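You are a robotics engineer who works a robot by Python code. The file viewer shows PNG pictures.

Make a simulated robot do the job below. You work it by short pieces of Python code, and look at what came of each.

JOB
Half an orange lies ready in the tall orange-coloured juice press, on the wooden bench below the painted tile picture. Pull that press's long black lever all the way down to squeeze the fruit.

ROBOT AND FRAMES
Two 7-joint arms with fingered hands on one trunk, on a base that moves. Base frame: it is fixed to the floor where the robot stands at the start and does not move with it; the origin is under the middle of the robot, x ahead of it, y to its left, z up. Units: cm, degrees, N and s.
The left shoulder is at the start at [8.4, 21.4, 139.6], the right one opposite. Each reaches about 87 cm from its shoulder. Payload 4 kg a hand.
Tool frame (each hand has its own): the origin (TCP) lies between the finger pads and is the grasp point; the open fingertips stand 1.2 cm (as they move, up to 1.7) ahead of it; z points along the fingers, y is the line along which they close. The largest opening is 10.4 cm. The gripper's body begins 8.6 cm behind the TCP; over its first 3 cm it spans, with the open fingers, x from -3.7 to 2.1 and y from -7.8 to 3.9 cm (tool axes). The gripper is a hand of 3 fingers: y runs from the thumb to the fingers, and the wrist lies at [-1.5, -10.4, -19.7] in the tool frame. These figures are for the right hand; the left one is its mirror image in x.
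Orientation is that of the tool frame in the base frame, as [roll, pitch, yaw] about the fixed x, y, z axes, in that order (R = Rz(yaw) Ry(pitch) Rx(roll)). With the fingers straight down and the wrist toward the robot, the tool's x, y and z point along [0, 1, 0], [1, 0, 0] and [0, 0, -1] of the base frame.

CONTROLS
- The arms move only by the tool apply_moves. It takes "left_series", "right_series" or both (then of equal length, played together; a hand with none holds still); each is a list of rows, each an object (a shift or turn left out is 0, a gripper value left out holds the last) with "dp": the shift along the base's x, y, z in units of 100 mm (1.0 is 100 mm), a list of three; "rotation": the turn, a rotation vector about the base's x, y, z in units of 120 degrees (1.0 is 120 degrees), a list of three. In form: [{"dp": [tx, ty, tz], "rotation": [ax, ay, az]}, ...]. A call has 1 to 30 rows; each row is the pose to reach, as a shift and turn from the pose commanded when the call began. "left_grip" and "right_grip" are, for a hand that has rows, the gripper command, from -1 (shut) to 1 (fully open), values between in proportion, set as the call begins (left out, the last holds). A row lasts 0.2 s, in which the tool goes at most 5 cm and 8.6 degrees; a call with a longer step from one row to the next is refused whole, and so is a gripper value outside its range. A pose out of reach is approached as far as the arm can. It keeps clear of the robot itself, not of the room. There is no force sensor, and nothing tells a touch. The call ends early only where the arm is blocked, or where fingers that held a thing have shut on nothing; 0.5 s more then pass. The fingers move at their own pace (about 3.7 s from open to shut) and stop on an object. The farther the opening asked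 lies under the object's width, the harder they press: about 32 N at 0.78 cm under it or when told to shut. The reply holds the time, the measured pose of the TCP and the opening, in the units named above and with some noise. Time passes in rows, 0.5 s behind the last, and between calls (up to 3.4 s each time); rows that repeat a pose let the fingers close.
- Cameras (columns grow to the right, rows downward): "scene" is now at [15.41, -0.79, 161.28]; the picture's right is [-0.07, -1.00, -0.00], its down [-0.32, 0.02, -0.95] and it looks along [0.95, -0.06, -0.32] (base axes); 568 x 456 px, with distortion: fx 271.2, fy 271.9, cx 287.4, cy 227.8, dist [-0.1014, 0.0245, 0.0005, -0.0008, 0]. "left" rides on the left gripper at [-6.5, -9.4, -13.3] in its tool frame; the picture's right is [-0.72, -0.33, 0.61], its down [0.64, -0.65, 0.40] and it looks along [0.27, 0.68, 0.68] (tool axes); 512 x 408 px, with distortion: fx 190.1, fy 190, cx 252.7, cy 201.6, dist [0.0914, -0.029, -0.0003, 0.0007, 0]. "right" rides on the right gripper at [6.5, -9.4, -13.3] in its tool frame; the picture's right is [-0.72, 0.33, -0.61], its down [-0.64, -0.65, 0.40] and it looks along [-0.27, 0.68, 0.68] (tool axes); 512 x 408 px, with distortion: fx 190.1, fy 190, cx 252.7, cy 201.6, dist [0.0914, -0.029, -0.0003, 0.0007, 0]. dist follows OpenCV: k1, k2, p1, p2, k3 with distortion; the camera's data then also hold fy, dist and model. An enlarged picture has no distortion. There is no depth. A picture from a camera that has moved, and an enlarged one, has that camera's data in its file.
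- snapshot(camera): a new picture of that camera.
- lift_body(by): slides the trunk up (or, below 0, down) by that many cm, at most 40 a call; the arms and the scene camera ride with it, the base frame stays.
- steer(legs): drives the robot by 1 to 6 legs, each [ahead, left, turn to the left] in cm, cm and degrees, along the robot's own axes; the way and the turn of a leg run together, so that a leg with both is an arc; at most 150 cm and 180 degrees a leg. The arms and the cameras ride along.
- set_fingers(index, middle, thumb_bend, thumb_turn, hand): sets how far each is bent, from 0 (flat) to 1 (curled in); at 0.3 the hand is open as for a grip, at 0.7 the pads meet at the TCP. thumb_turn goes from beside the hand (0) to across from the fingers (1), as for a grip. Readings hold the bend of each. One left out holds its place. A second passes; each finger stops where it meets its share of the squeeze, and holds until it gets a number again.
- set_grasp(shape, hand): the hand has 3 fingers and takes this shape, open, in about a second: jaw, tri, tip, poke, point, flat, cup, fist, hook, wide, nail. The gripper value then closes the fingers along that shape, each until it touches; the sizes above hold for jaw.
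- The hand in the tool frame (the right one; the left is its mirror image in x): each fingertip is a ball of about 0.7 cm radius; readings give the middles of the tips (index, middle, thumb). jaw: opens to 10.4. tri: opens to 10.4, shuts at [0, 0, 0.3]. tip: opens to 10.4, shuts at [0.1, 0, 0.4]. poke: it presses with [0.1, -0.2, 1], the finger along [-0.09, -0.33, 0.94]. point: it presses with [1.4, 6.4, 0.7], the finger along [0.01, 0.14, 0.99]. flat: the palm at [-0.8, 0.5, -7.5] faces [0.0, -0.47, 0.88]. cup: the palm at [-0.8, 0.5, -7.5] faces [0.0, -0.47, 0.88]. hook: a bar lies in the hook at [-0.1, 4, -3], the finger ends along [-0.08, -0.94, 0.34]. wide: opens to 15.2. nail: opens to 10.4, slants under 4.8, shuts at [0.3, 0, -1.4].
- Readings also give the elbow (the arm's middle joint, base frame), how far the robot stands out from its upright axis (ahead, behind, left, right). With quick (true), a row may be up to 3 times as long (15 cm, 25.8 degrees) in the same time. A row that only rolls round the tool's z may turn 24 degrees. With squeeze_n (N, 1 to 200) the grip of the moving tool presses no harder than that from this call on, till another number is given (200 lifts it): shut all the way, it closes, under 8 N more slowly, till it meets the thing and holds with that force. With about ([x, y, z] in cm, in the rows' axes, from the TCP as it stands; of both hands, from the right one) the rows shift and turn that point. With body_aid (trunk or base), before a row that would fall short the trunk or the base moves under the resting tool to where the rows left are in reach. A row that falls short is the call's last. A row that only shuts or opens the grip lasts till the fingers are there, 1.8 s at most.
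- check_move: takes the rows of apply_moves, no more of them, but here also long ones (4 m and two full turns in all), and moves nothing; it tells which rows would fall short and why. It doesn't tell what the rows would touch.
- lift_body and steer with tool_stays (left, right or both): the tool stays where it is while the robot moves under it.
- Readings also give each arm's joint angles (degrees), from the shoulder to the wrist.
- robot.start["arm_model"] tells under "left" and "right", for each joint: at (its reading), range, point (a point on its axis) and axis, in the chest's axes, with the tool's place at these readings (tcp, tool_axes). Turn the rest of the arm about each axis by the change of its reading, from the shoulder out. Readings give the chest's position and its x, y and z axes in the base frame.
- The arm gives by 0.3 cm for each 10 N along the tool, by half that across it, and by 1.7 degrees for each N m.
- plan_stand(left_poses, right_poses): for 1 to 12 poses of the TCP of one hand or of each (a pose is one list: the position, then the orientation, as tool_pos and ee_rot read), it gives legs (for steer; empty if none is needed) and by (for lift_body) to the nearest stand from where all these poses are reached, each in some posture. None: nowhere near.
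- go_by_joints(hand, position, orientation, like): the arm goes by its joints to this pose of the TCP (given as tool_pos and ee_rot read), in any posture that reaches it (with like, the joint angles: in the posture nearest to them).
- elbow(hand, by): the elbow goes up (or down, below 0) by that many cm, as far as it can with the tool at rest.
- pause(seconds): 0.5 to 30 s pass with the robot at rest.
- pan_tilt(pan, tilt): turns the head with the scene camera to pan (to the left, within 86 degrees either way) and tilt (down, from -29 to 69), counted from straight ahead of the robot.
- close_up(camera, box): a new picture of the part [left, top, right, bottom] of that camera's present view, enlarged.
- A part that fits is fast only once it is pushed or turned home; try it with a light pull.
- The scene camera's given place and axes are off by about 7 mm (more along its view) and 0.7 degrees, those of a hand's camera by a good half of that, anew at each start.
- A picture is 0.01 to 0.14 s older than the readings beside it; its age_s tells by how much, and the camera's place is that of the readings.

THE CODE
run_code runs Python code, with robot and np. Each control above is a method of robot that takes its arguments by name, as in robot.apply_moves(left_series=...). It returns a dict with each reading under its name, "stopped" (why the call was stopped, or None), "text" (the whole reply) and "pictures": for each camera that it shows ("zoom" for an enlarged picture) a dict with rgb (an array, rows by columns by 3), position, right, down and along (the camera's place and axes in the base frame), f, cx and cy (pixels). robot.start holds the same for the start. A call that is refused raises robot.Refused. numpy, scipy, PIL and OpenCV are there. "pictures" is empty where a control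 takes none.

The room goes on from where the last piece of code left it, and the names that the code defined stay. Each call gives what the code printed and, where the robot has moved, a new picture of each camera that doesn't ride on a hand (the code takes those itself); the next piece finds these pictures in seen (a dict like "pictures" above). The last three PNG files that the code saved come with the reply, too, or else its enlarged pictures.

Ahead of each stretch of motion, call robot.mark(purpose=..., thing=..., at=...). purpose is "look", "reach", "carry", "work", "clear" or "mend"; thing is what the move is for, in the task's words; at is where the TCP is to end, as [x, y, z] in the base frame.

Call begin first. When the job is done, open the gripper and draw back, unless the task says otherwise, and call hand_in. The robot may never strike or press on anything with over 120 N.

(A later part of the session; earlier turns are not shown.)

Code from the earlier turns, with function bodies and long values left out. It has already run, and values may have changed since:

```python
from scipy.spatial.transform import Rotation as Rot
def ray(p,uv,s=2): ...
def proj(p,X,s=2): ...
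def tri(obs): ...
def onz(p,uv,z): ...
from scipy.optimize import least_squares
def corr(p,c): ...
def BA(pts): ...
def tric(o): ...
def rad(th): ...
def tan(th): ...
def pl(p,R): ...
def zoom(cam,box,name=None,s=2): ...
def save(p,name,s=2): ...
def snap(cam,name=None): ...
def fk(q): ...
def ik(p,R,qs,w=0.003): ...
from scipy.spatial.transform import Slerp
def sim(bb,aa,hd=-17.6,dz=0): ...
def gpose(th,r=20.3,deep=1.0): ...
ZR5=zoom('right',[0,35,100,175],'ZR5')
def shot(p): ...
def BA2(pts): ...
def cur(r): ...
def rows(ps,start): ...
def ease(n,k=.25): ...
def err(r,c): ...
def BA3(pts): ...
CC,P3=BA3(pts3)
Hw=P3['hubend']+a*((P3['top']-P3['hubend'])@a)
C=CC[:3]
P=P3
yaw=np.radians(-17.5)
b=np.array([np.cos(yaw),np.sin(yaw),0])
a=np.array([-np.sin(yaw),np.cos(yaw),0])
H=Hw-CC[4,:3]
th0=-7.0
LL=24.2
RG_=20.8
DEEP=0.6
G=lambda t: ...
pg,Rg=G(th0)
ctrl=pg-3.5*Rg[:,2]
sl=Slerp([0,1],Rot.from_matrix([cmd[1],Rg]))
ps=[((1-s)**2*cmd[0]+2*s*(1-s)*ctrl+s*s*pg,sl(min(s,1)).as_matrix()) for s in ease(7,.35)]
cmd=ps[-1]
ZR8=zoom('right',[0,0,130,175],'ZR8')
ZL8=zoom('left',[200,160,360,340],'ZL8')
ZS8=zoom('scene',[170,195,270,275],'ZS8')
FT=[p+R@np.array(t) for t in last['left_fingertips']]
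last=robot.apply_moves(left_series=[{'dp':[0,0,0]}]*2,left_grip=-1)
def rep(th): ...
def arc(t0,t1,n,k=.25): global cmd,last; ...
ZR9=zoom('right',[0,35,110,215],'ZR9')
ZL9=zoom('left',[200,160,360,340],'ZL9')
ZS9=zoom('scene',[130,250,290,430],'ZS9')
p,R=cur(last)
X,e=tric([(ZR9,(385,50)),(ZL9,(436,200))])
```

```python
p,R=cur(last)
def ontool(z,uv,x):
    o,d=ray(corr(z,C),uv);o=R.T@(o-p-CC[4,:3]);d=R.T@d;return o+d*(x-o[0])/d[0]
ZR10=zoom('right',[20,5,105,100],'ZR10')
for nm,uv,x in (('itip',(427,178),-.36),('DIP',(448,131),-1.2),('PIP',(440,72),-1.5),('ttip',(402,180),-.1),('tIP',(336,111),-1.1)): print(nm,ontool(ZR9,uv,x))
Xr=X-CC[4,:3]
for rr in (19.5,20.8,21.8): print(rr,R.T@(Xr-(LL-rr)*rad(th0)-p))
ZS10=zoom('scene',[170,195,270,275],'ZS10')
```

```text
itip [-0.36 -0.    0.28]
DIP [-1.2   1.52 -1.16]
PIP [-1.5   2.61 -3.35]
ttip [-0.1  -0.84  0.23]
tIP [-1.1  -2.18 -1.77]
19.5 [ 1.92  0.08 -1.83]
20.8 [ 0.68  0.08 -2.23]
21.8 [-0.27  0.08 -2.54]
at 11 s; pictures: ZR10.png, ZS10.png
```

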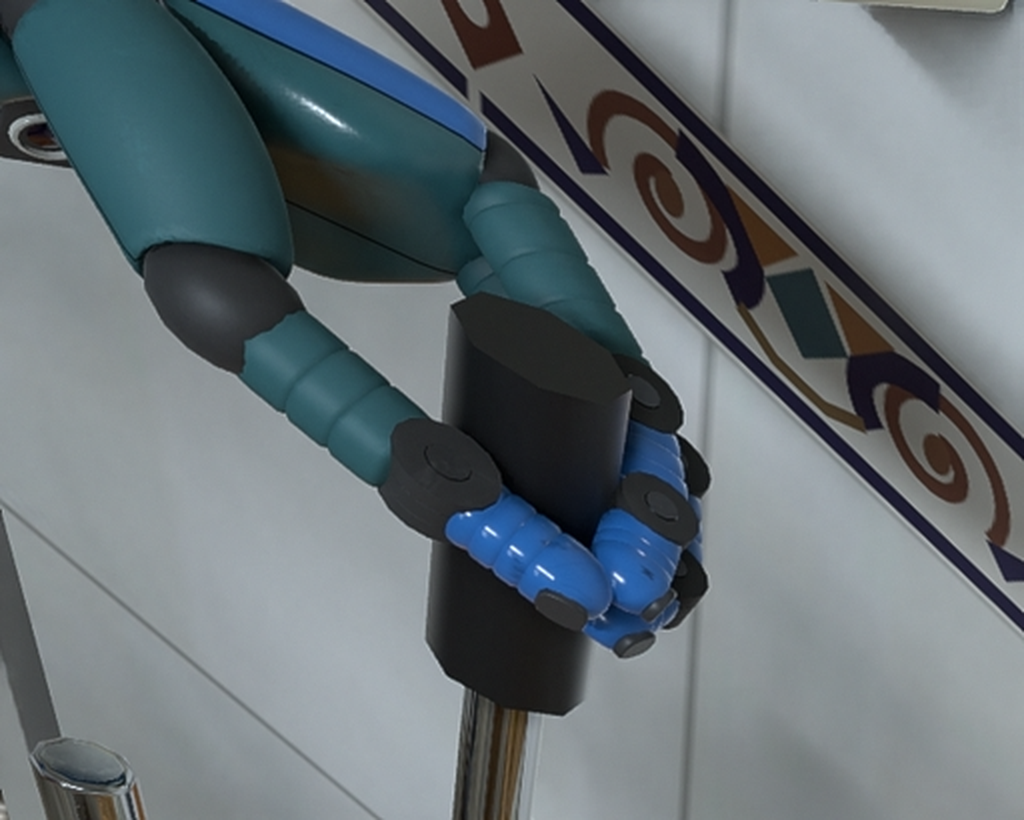

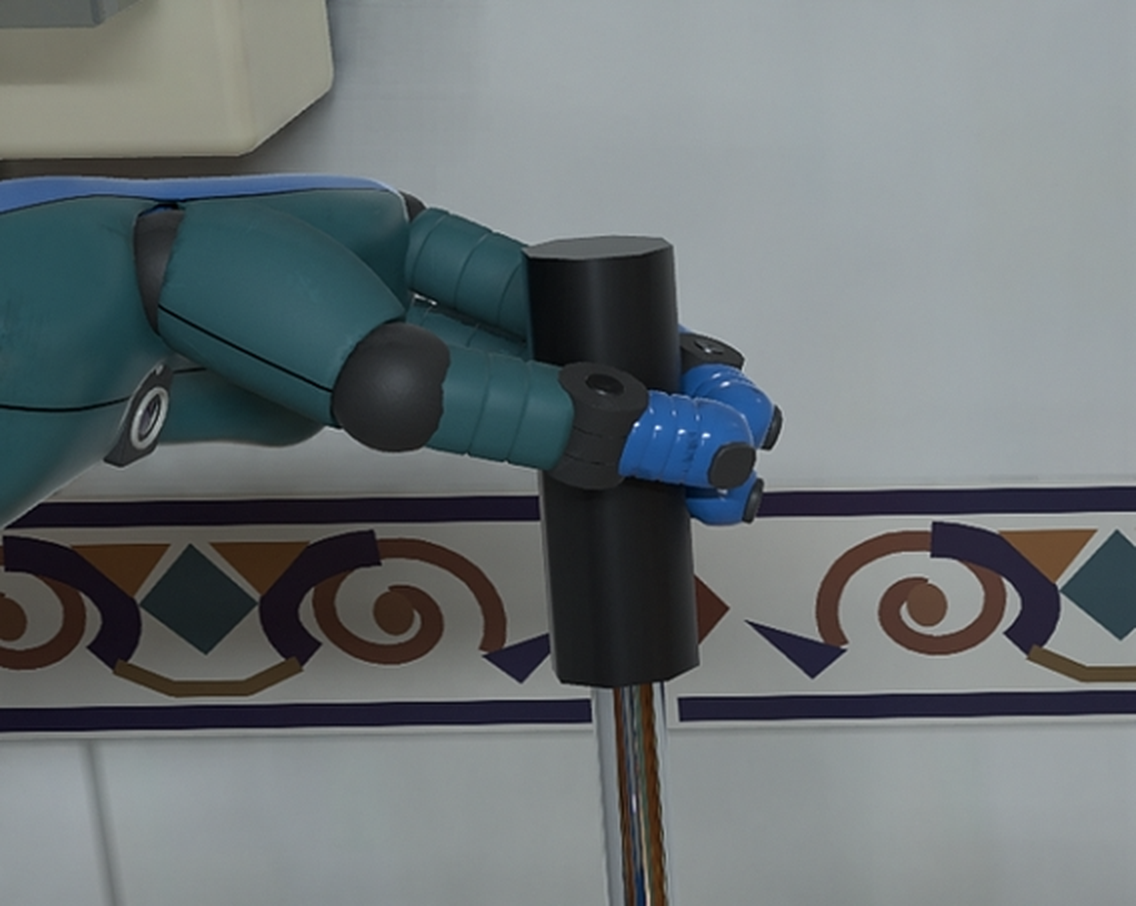

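```python
SH=1.6
def G(t,sh=None):
    p,R=gpose(t,RG_,DEEP);return p-a*(SH if sh is None else sh),R
ss=ease(13,.3);shs=[.5,1.1,1.5]+[SH]*10
ps=[G(th0+(45-th0)*s,h) for s,h in zip(ss,shs)]
robot.mark(purpose='work',thing="the juice press's long black lever",at=[float(v) for v in ps[-1][0]])
last=robot.apply_moves(left_series=rows(ps,cmd),left_grip=-0.74);cmd=ps[-1];rep(45)
def look(tag):
    global ZRk,ZLk,ZSk
    ZRk=zoom('right',[0,60,110,240],'ZR'+tag);ZLk=zoom('left',[130,170,370,408],'ZL'+tag);ZSk=zoom('scene',[130,265,290,456],'ZS'+tag)
    for z in (ZRk,ZSk): print({k:proj(corr(z,C),P[k]).round(1).tolist() for k in ('ramtop','hubend','baseFL','baseFR','baseBR','or2','or3')})
    print('chest',last['chest position'],last['chest axes'][2])
look('11');ZR11,ZL11,ZS11,l11=ZRk,ZLk,ZSk,last
```

```text
th 45 t 13.7 stopped None open 1.38 tips [[-0.36, 0.6, 0.07], [1.11, 0.79, 0.17], [-0.13, -0.71, 0.05]] bend [0.71, 0.7, 0.65, 1.0]
 err rad/tan/a [-0.04  0.   -0.29] rot [-0.2   0.15  0.34] q [24.3, 57.6, -16.8, 123.7, 113.7, -14.8, 1.6] elbow [46.97, 44.71, 121.92]
{'ramtop': [154.9, 169.1], 'hubend': [366.6, 372.1], 'baseFL': [4.2, 616.7], 'baseFR': [238.0, 771.9], 'baseBR': [511.8, 595.9], 'or2': [586.4, 515.1], 'or3': [661.0, 580.3]}
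{'ramtop': [571.2, 111.4], 'hubend': [710.0, 252.7], 'baseFL': [456.4, 990.7], 'baseFR': [779.1, 981.1], 'baseBR': [812.5, 588.3], 'or2': [789.5, 467.1], 'or3': [902.1, 469.6]}
chest [14.67, 3.89, 135.94] [0.0019, -0.0011, 1.0]
at 14 s; pictures: scene, ZR11.png, ZL11.png, ZS11.png
```

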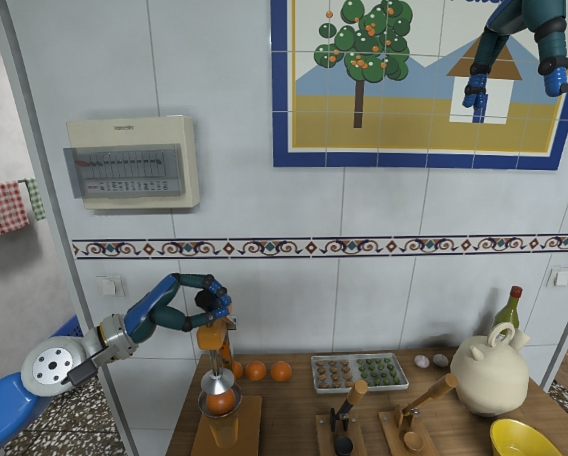

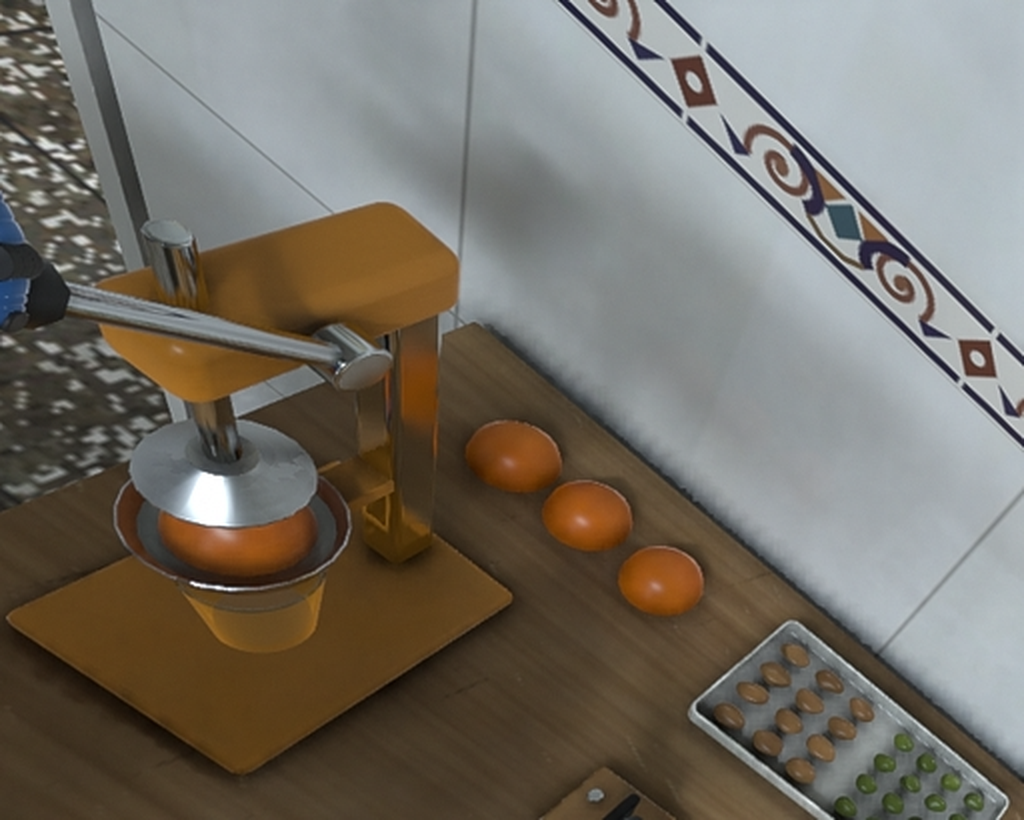

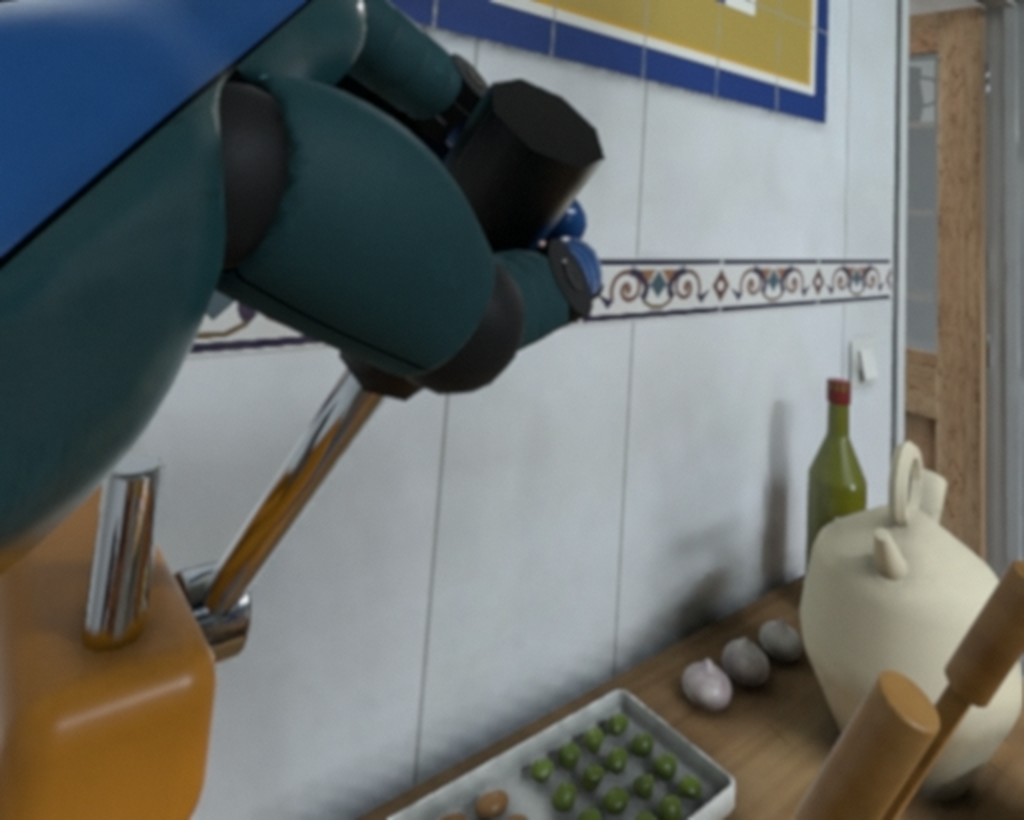

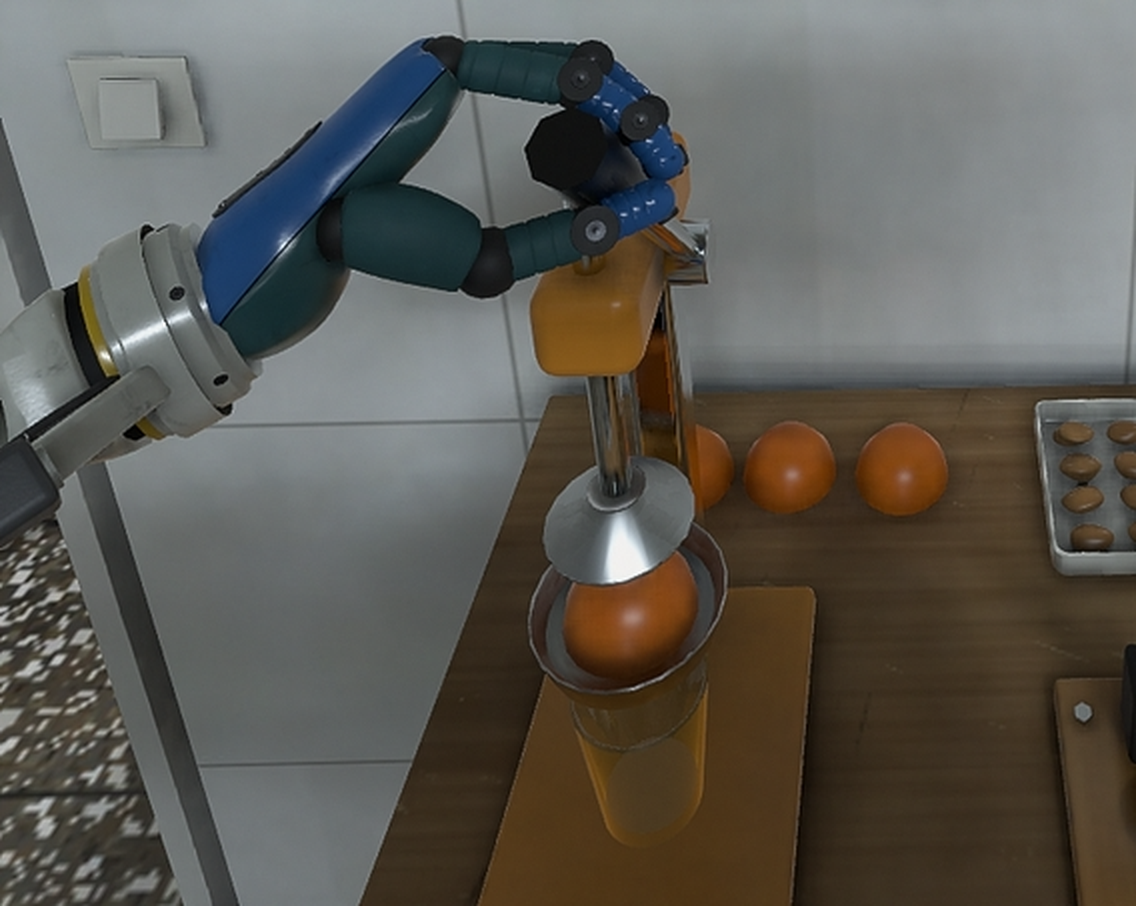

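```python
from scipy.optimize import minimize_scalar
def ramz(z,uv):
    q=corr(z,C);f=lambda h:np.linalg.norm(proj(q,np.r_[P['ramtop'][:2],h])-uv)
    s=minimize_scalar(f,bounds=(90,140),method='bounded');return round(s.x,2),round(s.fun,1)
print('ram top 0',ramz(ZR5,(191,367)),'now',ramz(ZR11,(167,233)),ramz(ZL11,(133,470)))
def circ(z,uvs,z0_=105):
    q=corr(z,C)
    def f(x): return [np.linalg.norm(onz(q,uv,x[0])[:2]-P['ramtop'][:2])-x[1] for uv in uvs]
    s=least_squares(f,[z0_,5]);return s.x,np.round(s.fun,2)
print('cone0',circ(ZR5,[(146,705),(400,720),(285,784),(200,765),(360,772)]))
print('cone now',circ(ZR11,[(130,468),(317,478),(232,528),(170,514),(290,514)]),circ(ZS11,[(544,535),(694,505),(600,584),(670,556)]))
print('funnel',circ(ZR11,[(114,515),(352,525),(245,590)]),circ(ZS11,[(528,625),(729,580),(605,693)]))
print('cone neck',ramz(ZR11,(222,452)),ramz(ZS11,(616,488)))
print('head top',ramz(ZR5,(232,532)))
# orange as an ellipsoid silhouette: front rim
print('orange rim',circ(ZR11,[(159,528),(317,535),(243,576)]),circ(ZS11,[(564,628),(698,605),(620,682)]))
```

```text
ram top 0 (np.float64(132.43), np.float64(1.4)) now (np.float64(128.41), np.float64(3.5)) (np.float64(128.12), np.float64(2.2))
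cone0 (array([112.05,   3.8 ]), array([-0.02,  0.02, -0.03, -0.02,  0.05]))
cone now (array([107.93,   3.8 ]), array([ 0.04, -0.05,  0.05,  0.03, -0.07])) (array([107.89,   3.8 ]), array([ 0.02, -0.03, -0.02,  0.02]))
funnel (array([102.32,   5.19]), array([ 0., -0.,  0.])) (array([102.41,   5.23]), array([-0.02,  0.03, -0.01]))
cone neck (np.float64(110.17), np.float64(2.1)) (np.float64(109.86), np.float64(1.0))
head top (np.float64(124.19), np.float64(1.9))
orange rim (array([101.01,   3.53]), array([ 0.05, -0.07,  0.02])) (array([100.8 ,   3.54]), array([ 0.04, -0.06,  0.02]))
at 14 s; pictures: none, as the robot has not moved
```

```python
arc(45,78,9,.3)
def look(tag):
    global ZRk,ZLk,ZSk
    ZRk=zoom('right',[0,90,110,240],'ZR'+tag);ZLk=zoom('left',[130,170,400,408],'ZL'+tag);ZSk=zoom('scene',[130,280,290,456],'ZS'+tag)
    for z in (ZRk,ZSk): print({k:proj(corr(z,C),P[k]).round(1).tolist() for k in ('hubend','baseFL','baseFR','baseBR','or2','or3')})
    print('chest',last['chest position'],last['chest axes'][2])
look('12');ZR12,ZL12,ZS12,l12=ZRk,ZLk,ZSk,last
```

```text
th 78 t 15.7 stopped None open 1.37 tips [[-0.61, 1.29, 0.36], [1.08, 1.39, 0.46], [-0.06, -1.51, 0.22]] bend [0.65, 0.65, 0.65, 1.0]
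 err rad/tan/a [-0.09 -0.04 -0.25] rot [-0.22 -0.19  0.22] q [1.7, 18.6, -1.5, 117.5, 126.0, -50.6, -65.3] elbow [33.43, 32.6, 105.88]
{'hubend': [437.8, 286.0], 'baseFL': [5.3, 577.8], 'baseFR': [284.1, 762.9], 'baseBR': [610.7, 552.9], 'or2': [699.6, 456.5], 'or3': [788.6, 534.2]}
{'hubend': [721.4, 203.3], 'baseFL': [448.6, 996.8], 'baseFR': [795.6, 986.6], 'baseBR': [831.5, 564.3], 'or2': [806.7, 433.8], 'or3': [927.8, 436.6]}
chest [14.59, 3.9, 136.12] [0.0015, -0.0009, 1.0]
at 16 s; pictures: scene, ZR12.png, ZL12.png, ZS12.png
```

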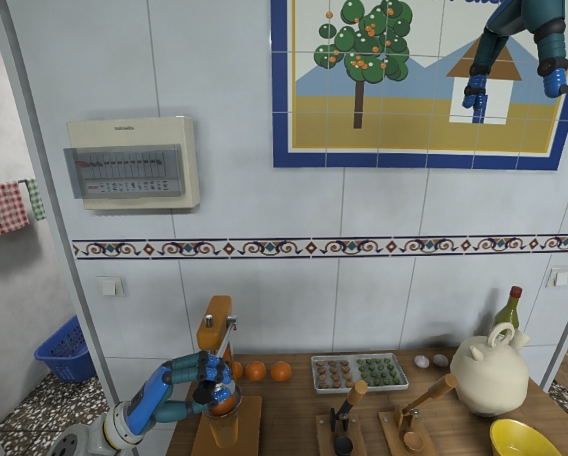

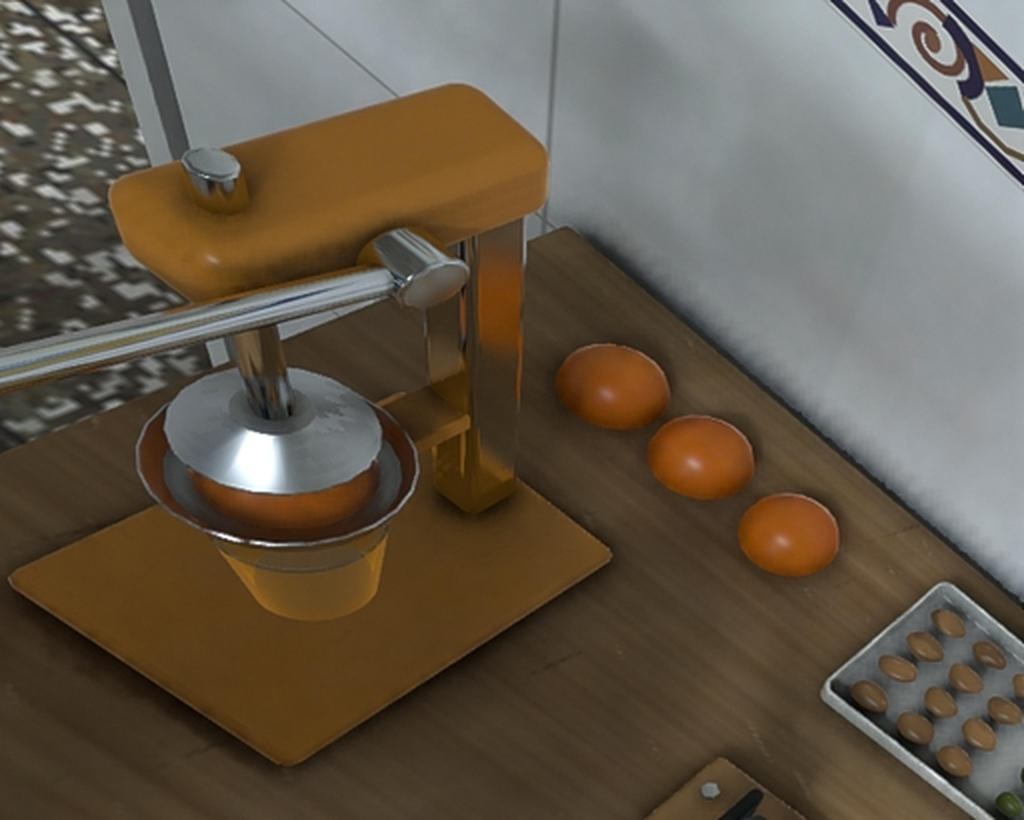

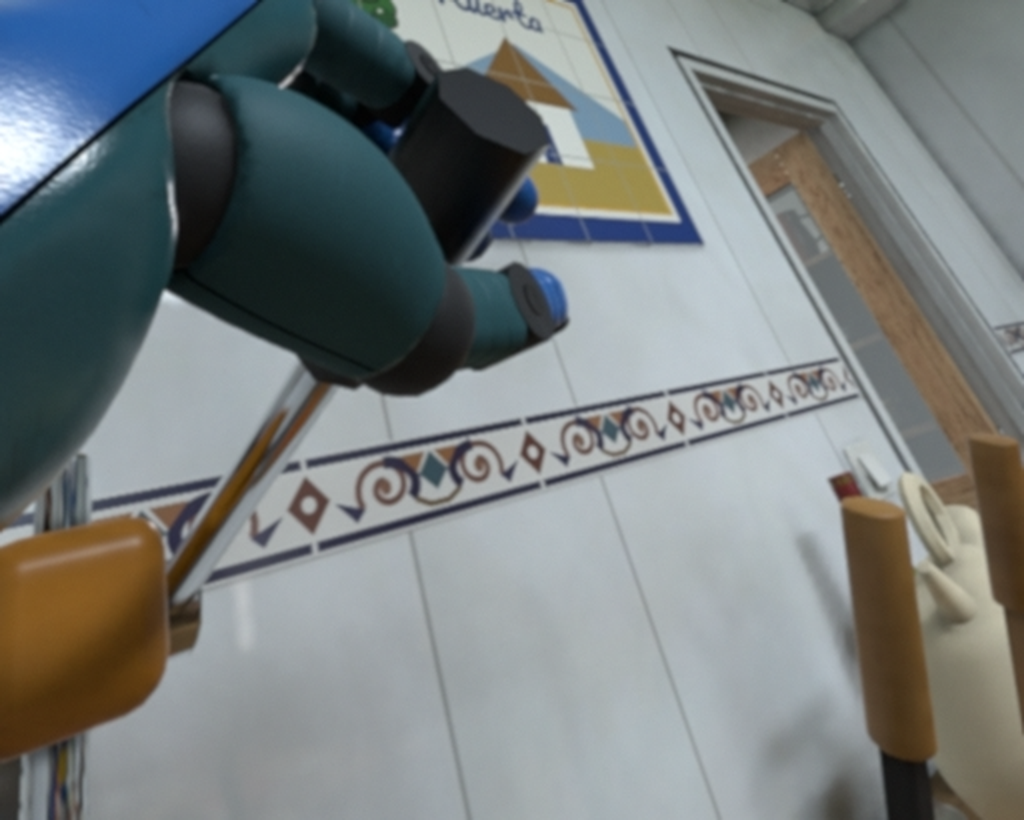

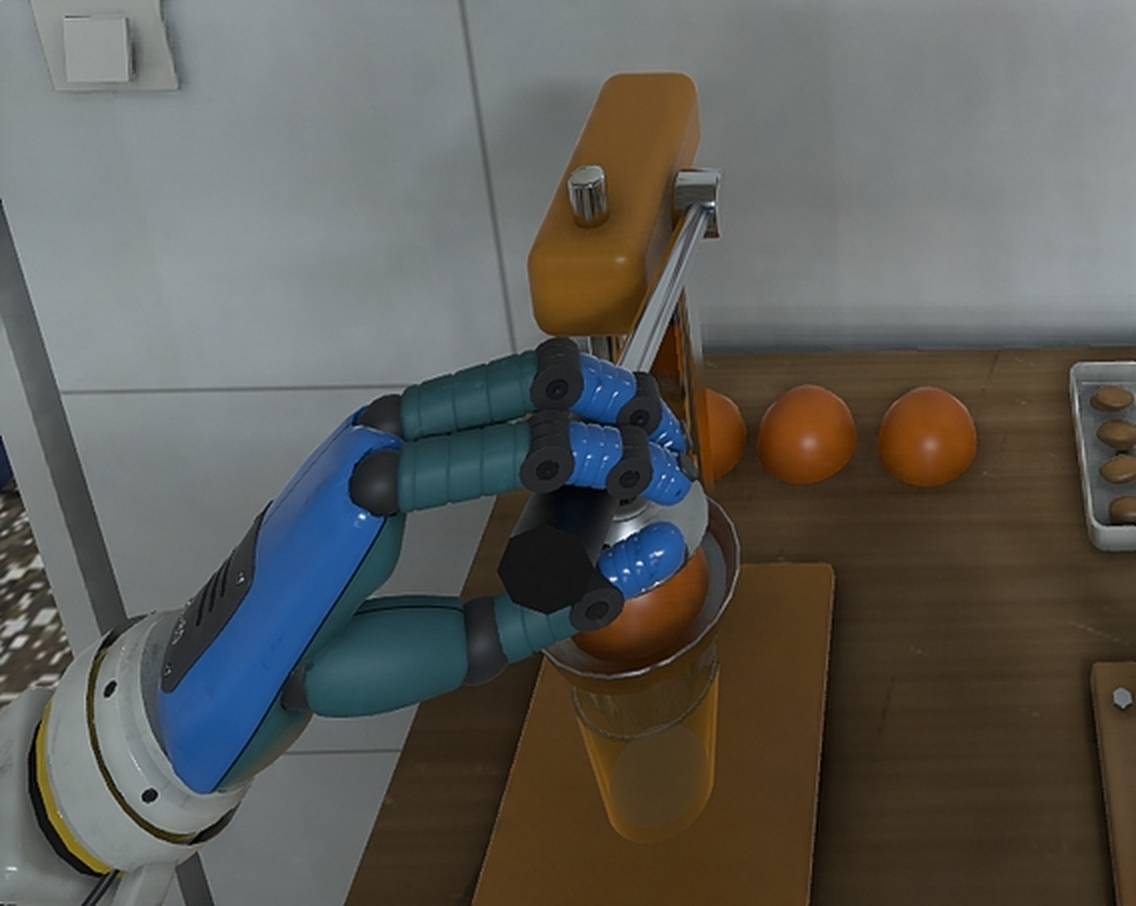

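```python
def levang(z,uv):
    o,d=ray(corr(z,C),uv);X=o+d*((Hw-o)@a)/(d@a);v=X-Hw;return round(float(np.degrees(np.arctan2(-v@b,v[2]))),1),round(float(np.linalg.norm(v)),1)
print('lever',levang(ZR11,(80,302)),levang(ZR12,(0,368)),'ram',ramz(ZR12,(210,163)))
arc(78,90,6,.3)
look('13');ZR13,ZL13,ZS13,l13=ZRk,ZLk,ZSk,last
```

```text
lever (43.9, 14.3) (74.9, 14.4) ram (np.float64(126.03), np.float64(4.5))
th 90 t 17.4 stopped None open 1.52 tips [[-0.6, 1.87, 0.55], [1.08, 1.39, 0.46], [-0.06, -1.51, 0.22]] bend [0.61, 0.65, 0.64, 1.0]
 err rad/tan/a [ 0.07 -0.28 -0.34] rot [-0.34 -0.17  0.05] q [0.8, 11.9, 0.4, 108.9, 129.7, -64.8, -84.0] elbow [31.73, 29.25, 104.75]
{'hubend': [434.8, 283.2], 'baseFL': [1.9, 576.4], 'baseFR': [282.0, 761.4], 'baseBR': [608.7, 551.1], 'or2': [697.7, 454.7], 'or3': [787.0, 532.4]}
{'hubend': [720.5, 203.5], 'baseFL': [448.1, 996.6], 'baseFR': [794.9, 986.3], 'baseBR': [830.9, 564.4], 'or2': [806.2, 434.1], 'or3': [927.2, 436.8]}
chest [14.64, 3.78, 136.15] [0.0009, -0.001, 1.0]
at 17 s; pictures: scene, ZR13.png, ZL13.png, ZS13.png
```

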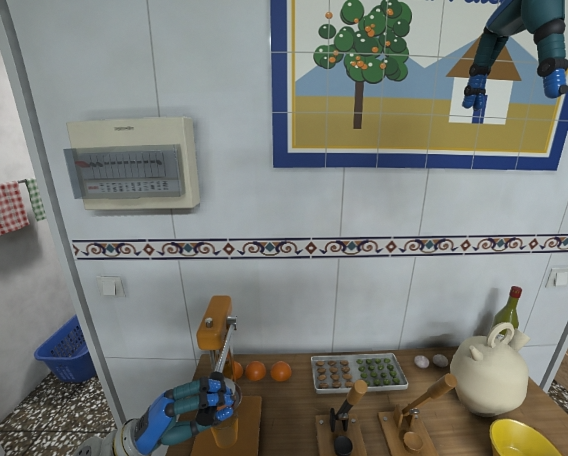

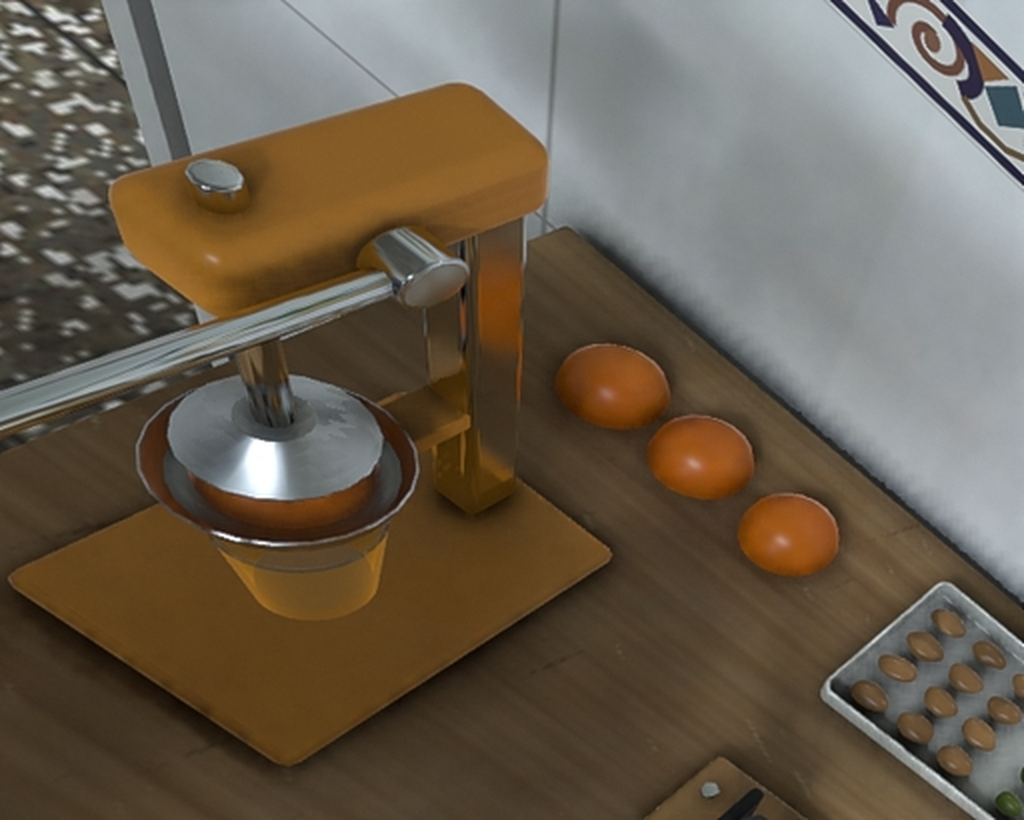

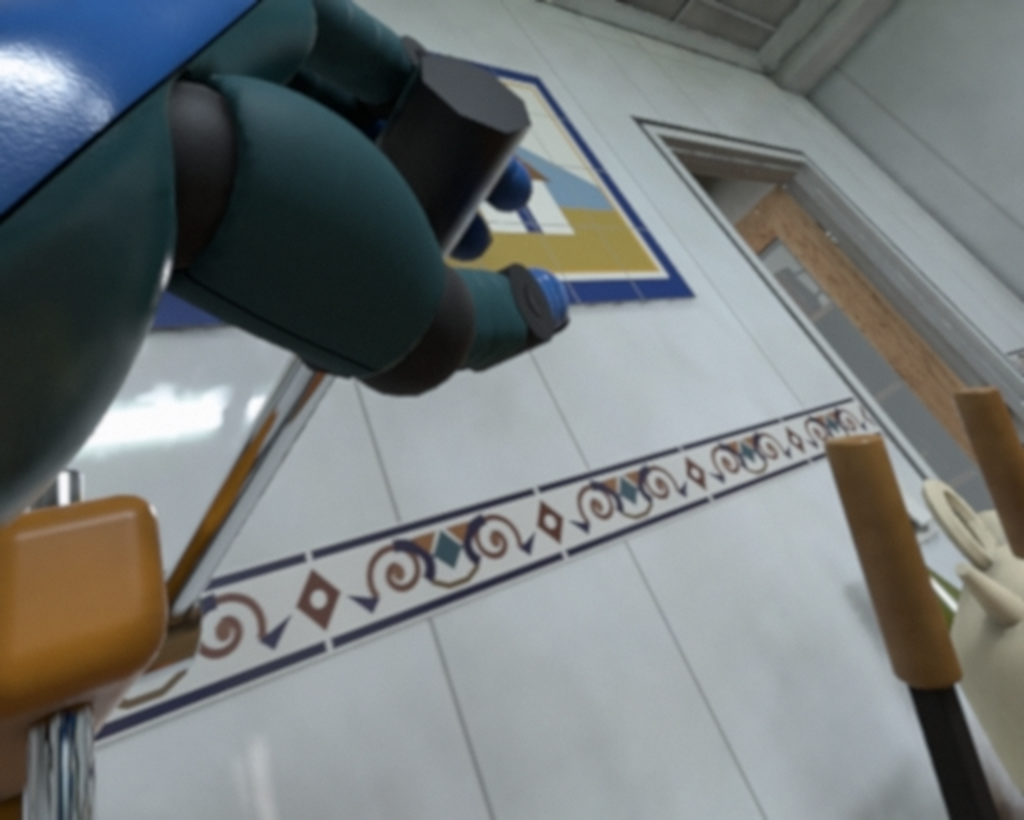

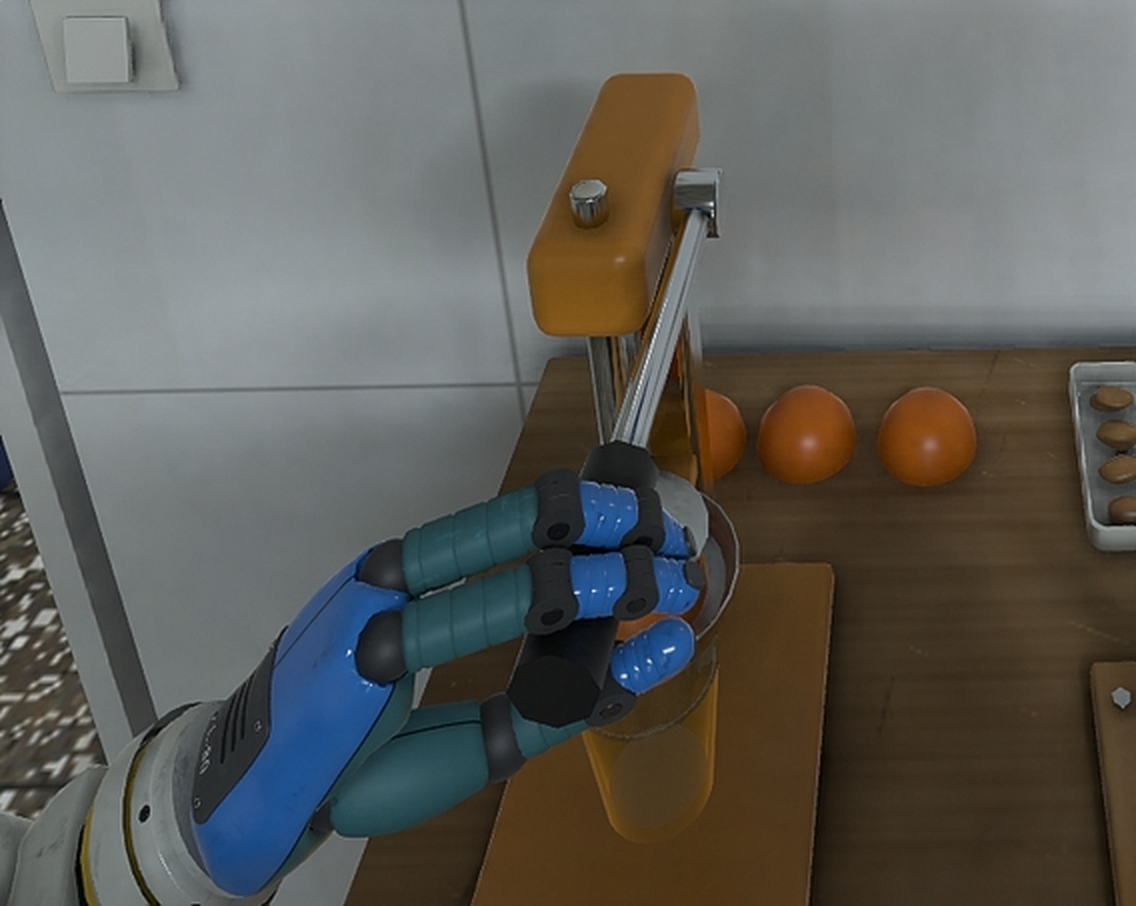

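```python
print('lever',levang(ZR13,(0,412)),'ram',ramz(ZR13,(214,175)))
arc(90,99,5,.3)
look('14');ZR14,ZL14,ZS14,l14=ZRk,ZLk,ZSk,last
```

```text
lever (85.6, 14.4) ram (np.float64(125.08), np.float64(0.4))
th 99 t 19.0 stopped None open 1.91 tips [[-0.42, 2.81, 0.49], [1.12, 1.64, 0.42], [-0.06, -1.51, 0.22]] bend [0.52, 0.63, 0.64, 1.0]
 err rad/tan/a [-0.03 -2.13 -0.4 ] rot [-0.96  0.45  1.17] q [3.1, 13.5, -1.1, 102.7, 134.6, -70.1, -95.5] elbow [33.58, 30.03, 105.27]
{'hubend': [442.7, 283.0], 'baseFL': [8.9, 575.8], 'baseFR': [287.0, 759.9], 'baseBR': [611.4, 551.2], 'or2': [699.6, 455.5], 'or3': [788.5, 532.8]}
{'hubend': [720.6, 202.6], 'baseFL': [450.4, 991.2], 'baseFR': [794.6, 980.8], 'baseBR': [830.5, 563.7], 'or2': [806.1, 434.7], 'or3': [926.4, 437.3]}
chest [13.96, 3.91, 136.08] [-0.0037, -0.0006, 1.0]
at 19 s; pictures: scene, ZR14.png, ZL14.png, ZS14.png
```

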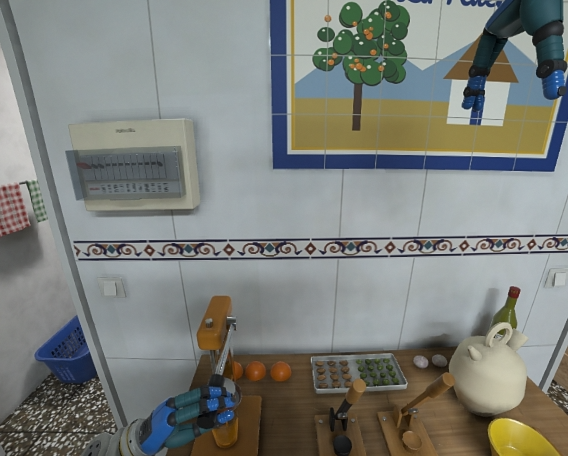

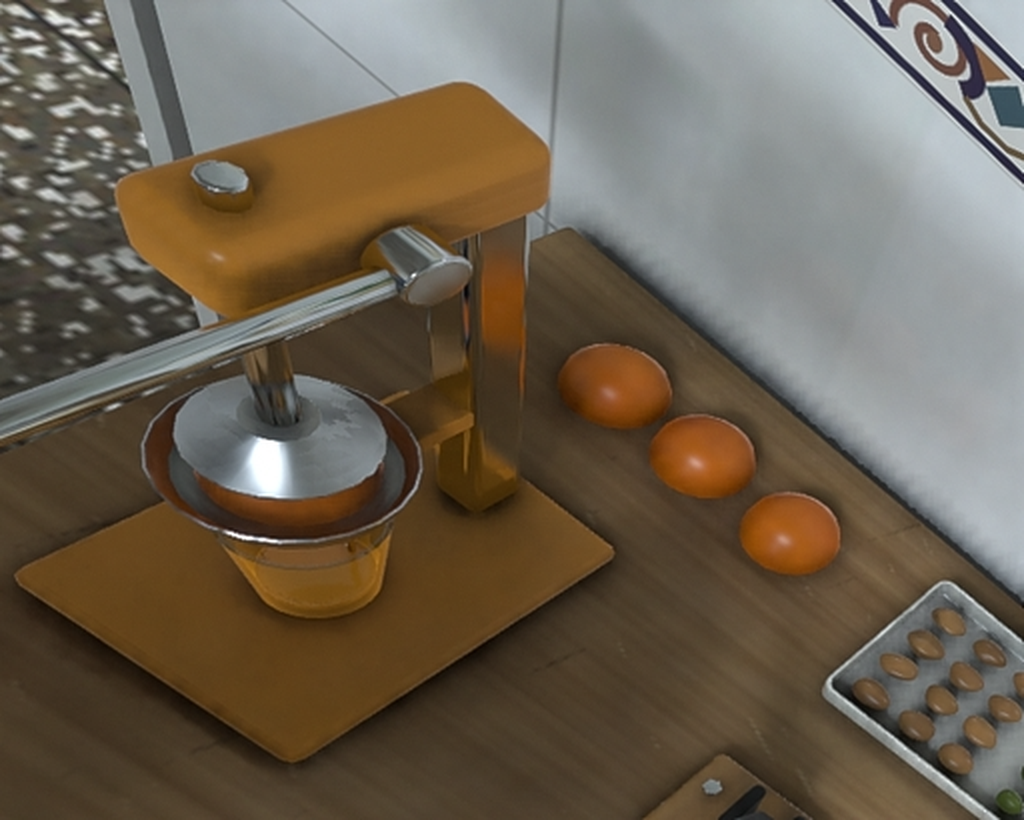

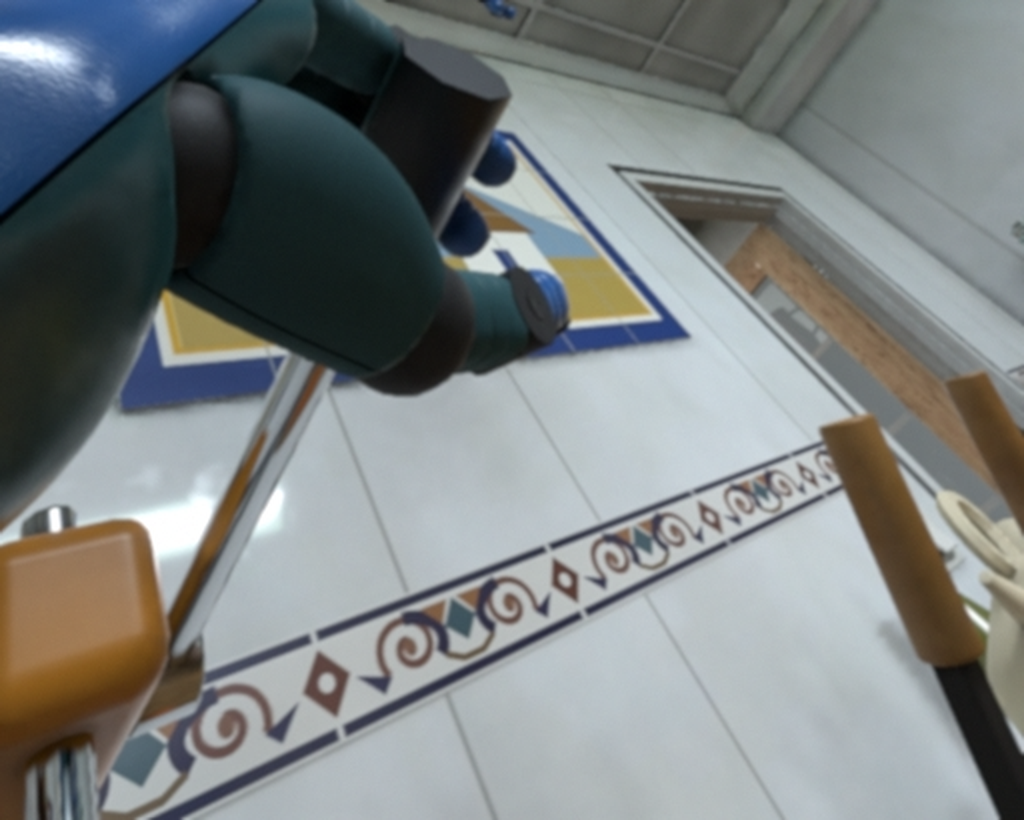

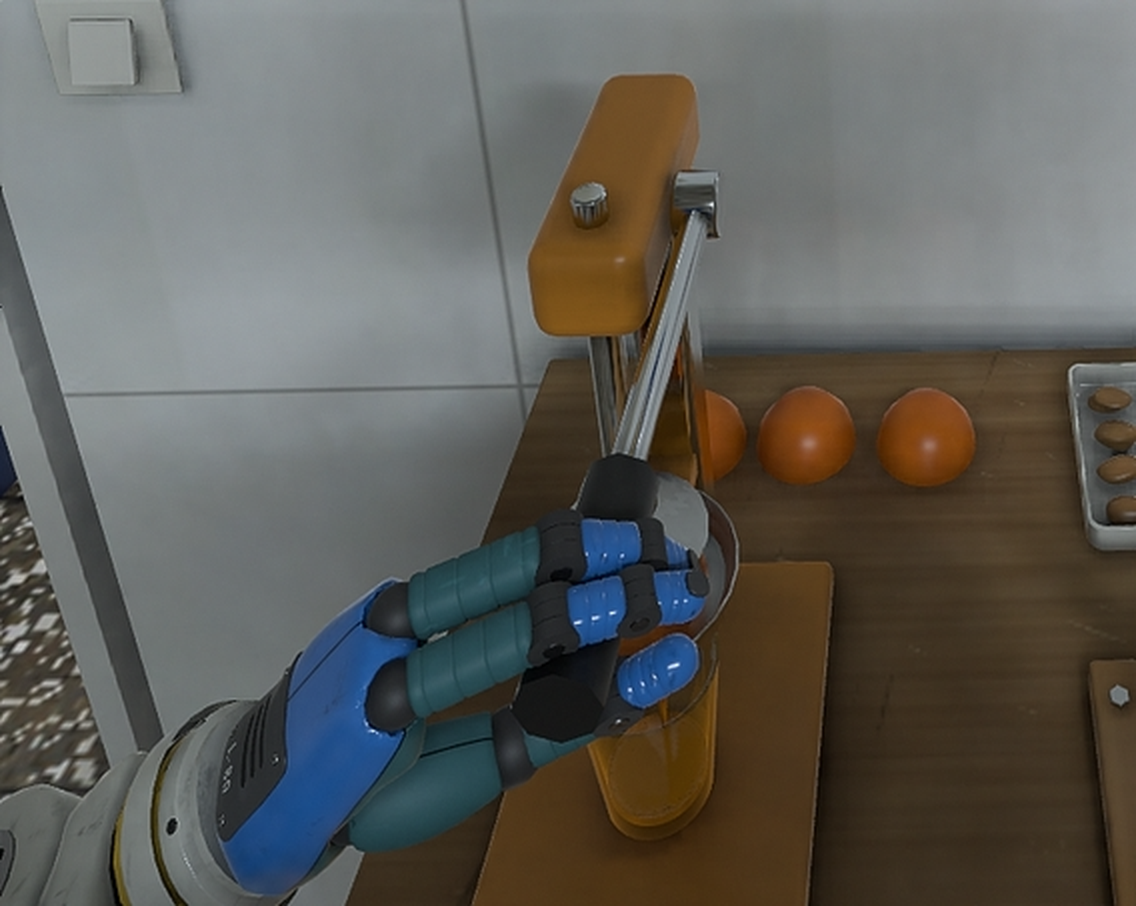

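```python
print('lever',levang(ZR13,(0,412)),levang(ZR14,(0,421)),'ram',ramz(ZR14,(220,176)),ramz(ZS13,(589,190)),ramz(ZS14,(589,193)))
ZR15=zoom('right',[0,135,75,215],'ZR15');ZS15=zoom('scene',[185,375,265,456],'ZS15');L15=snap('left','L15')
```

```text
lever (85.6, 14.4) (87.1, 14.9) ram (np.float64(125.13), np.float64(6.2)) (np.float64(125.19), np.float64(0.7)) (np.float64(124.97), np.float64(1.3))
at 19 s; pictures: ZR15.png, ZS15.png, L15.png
```

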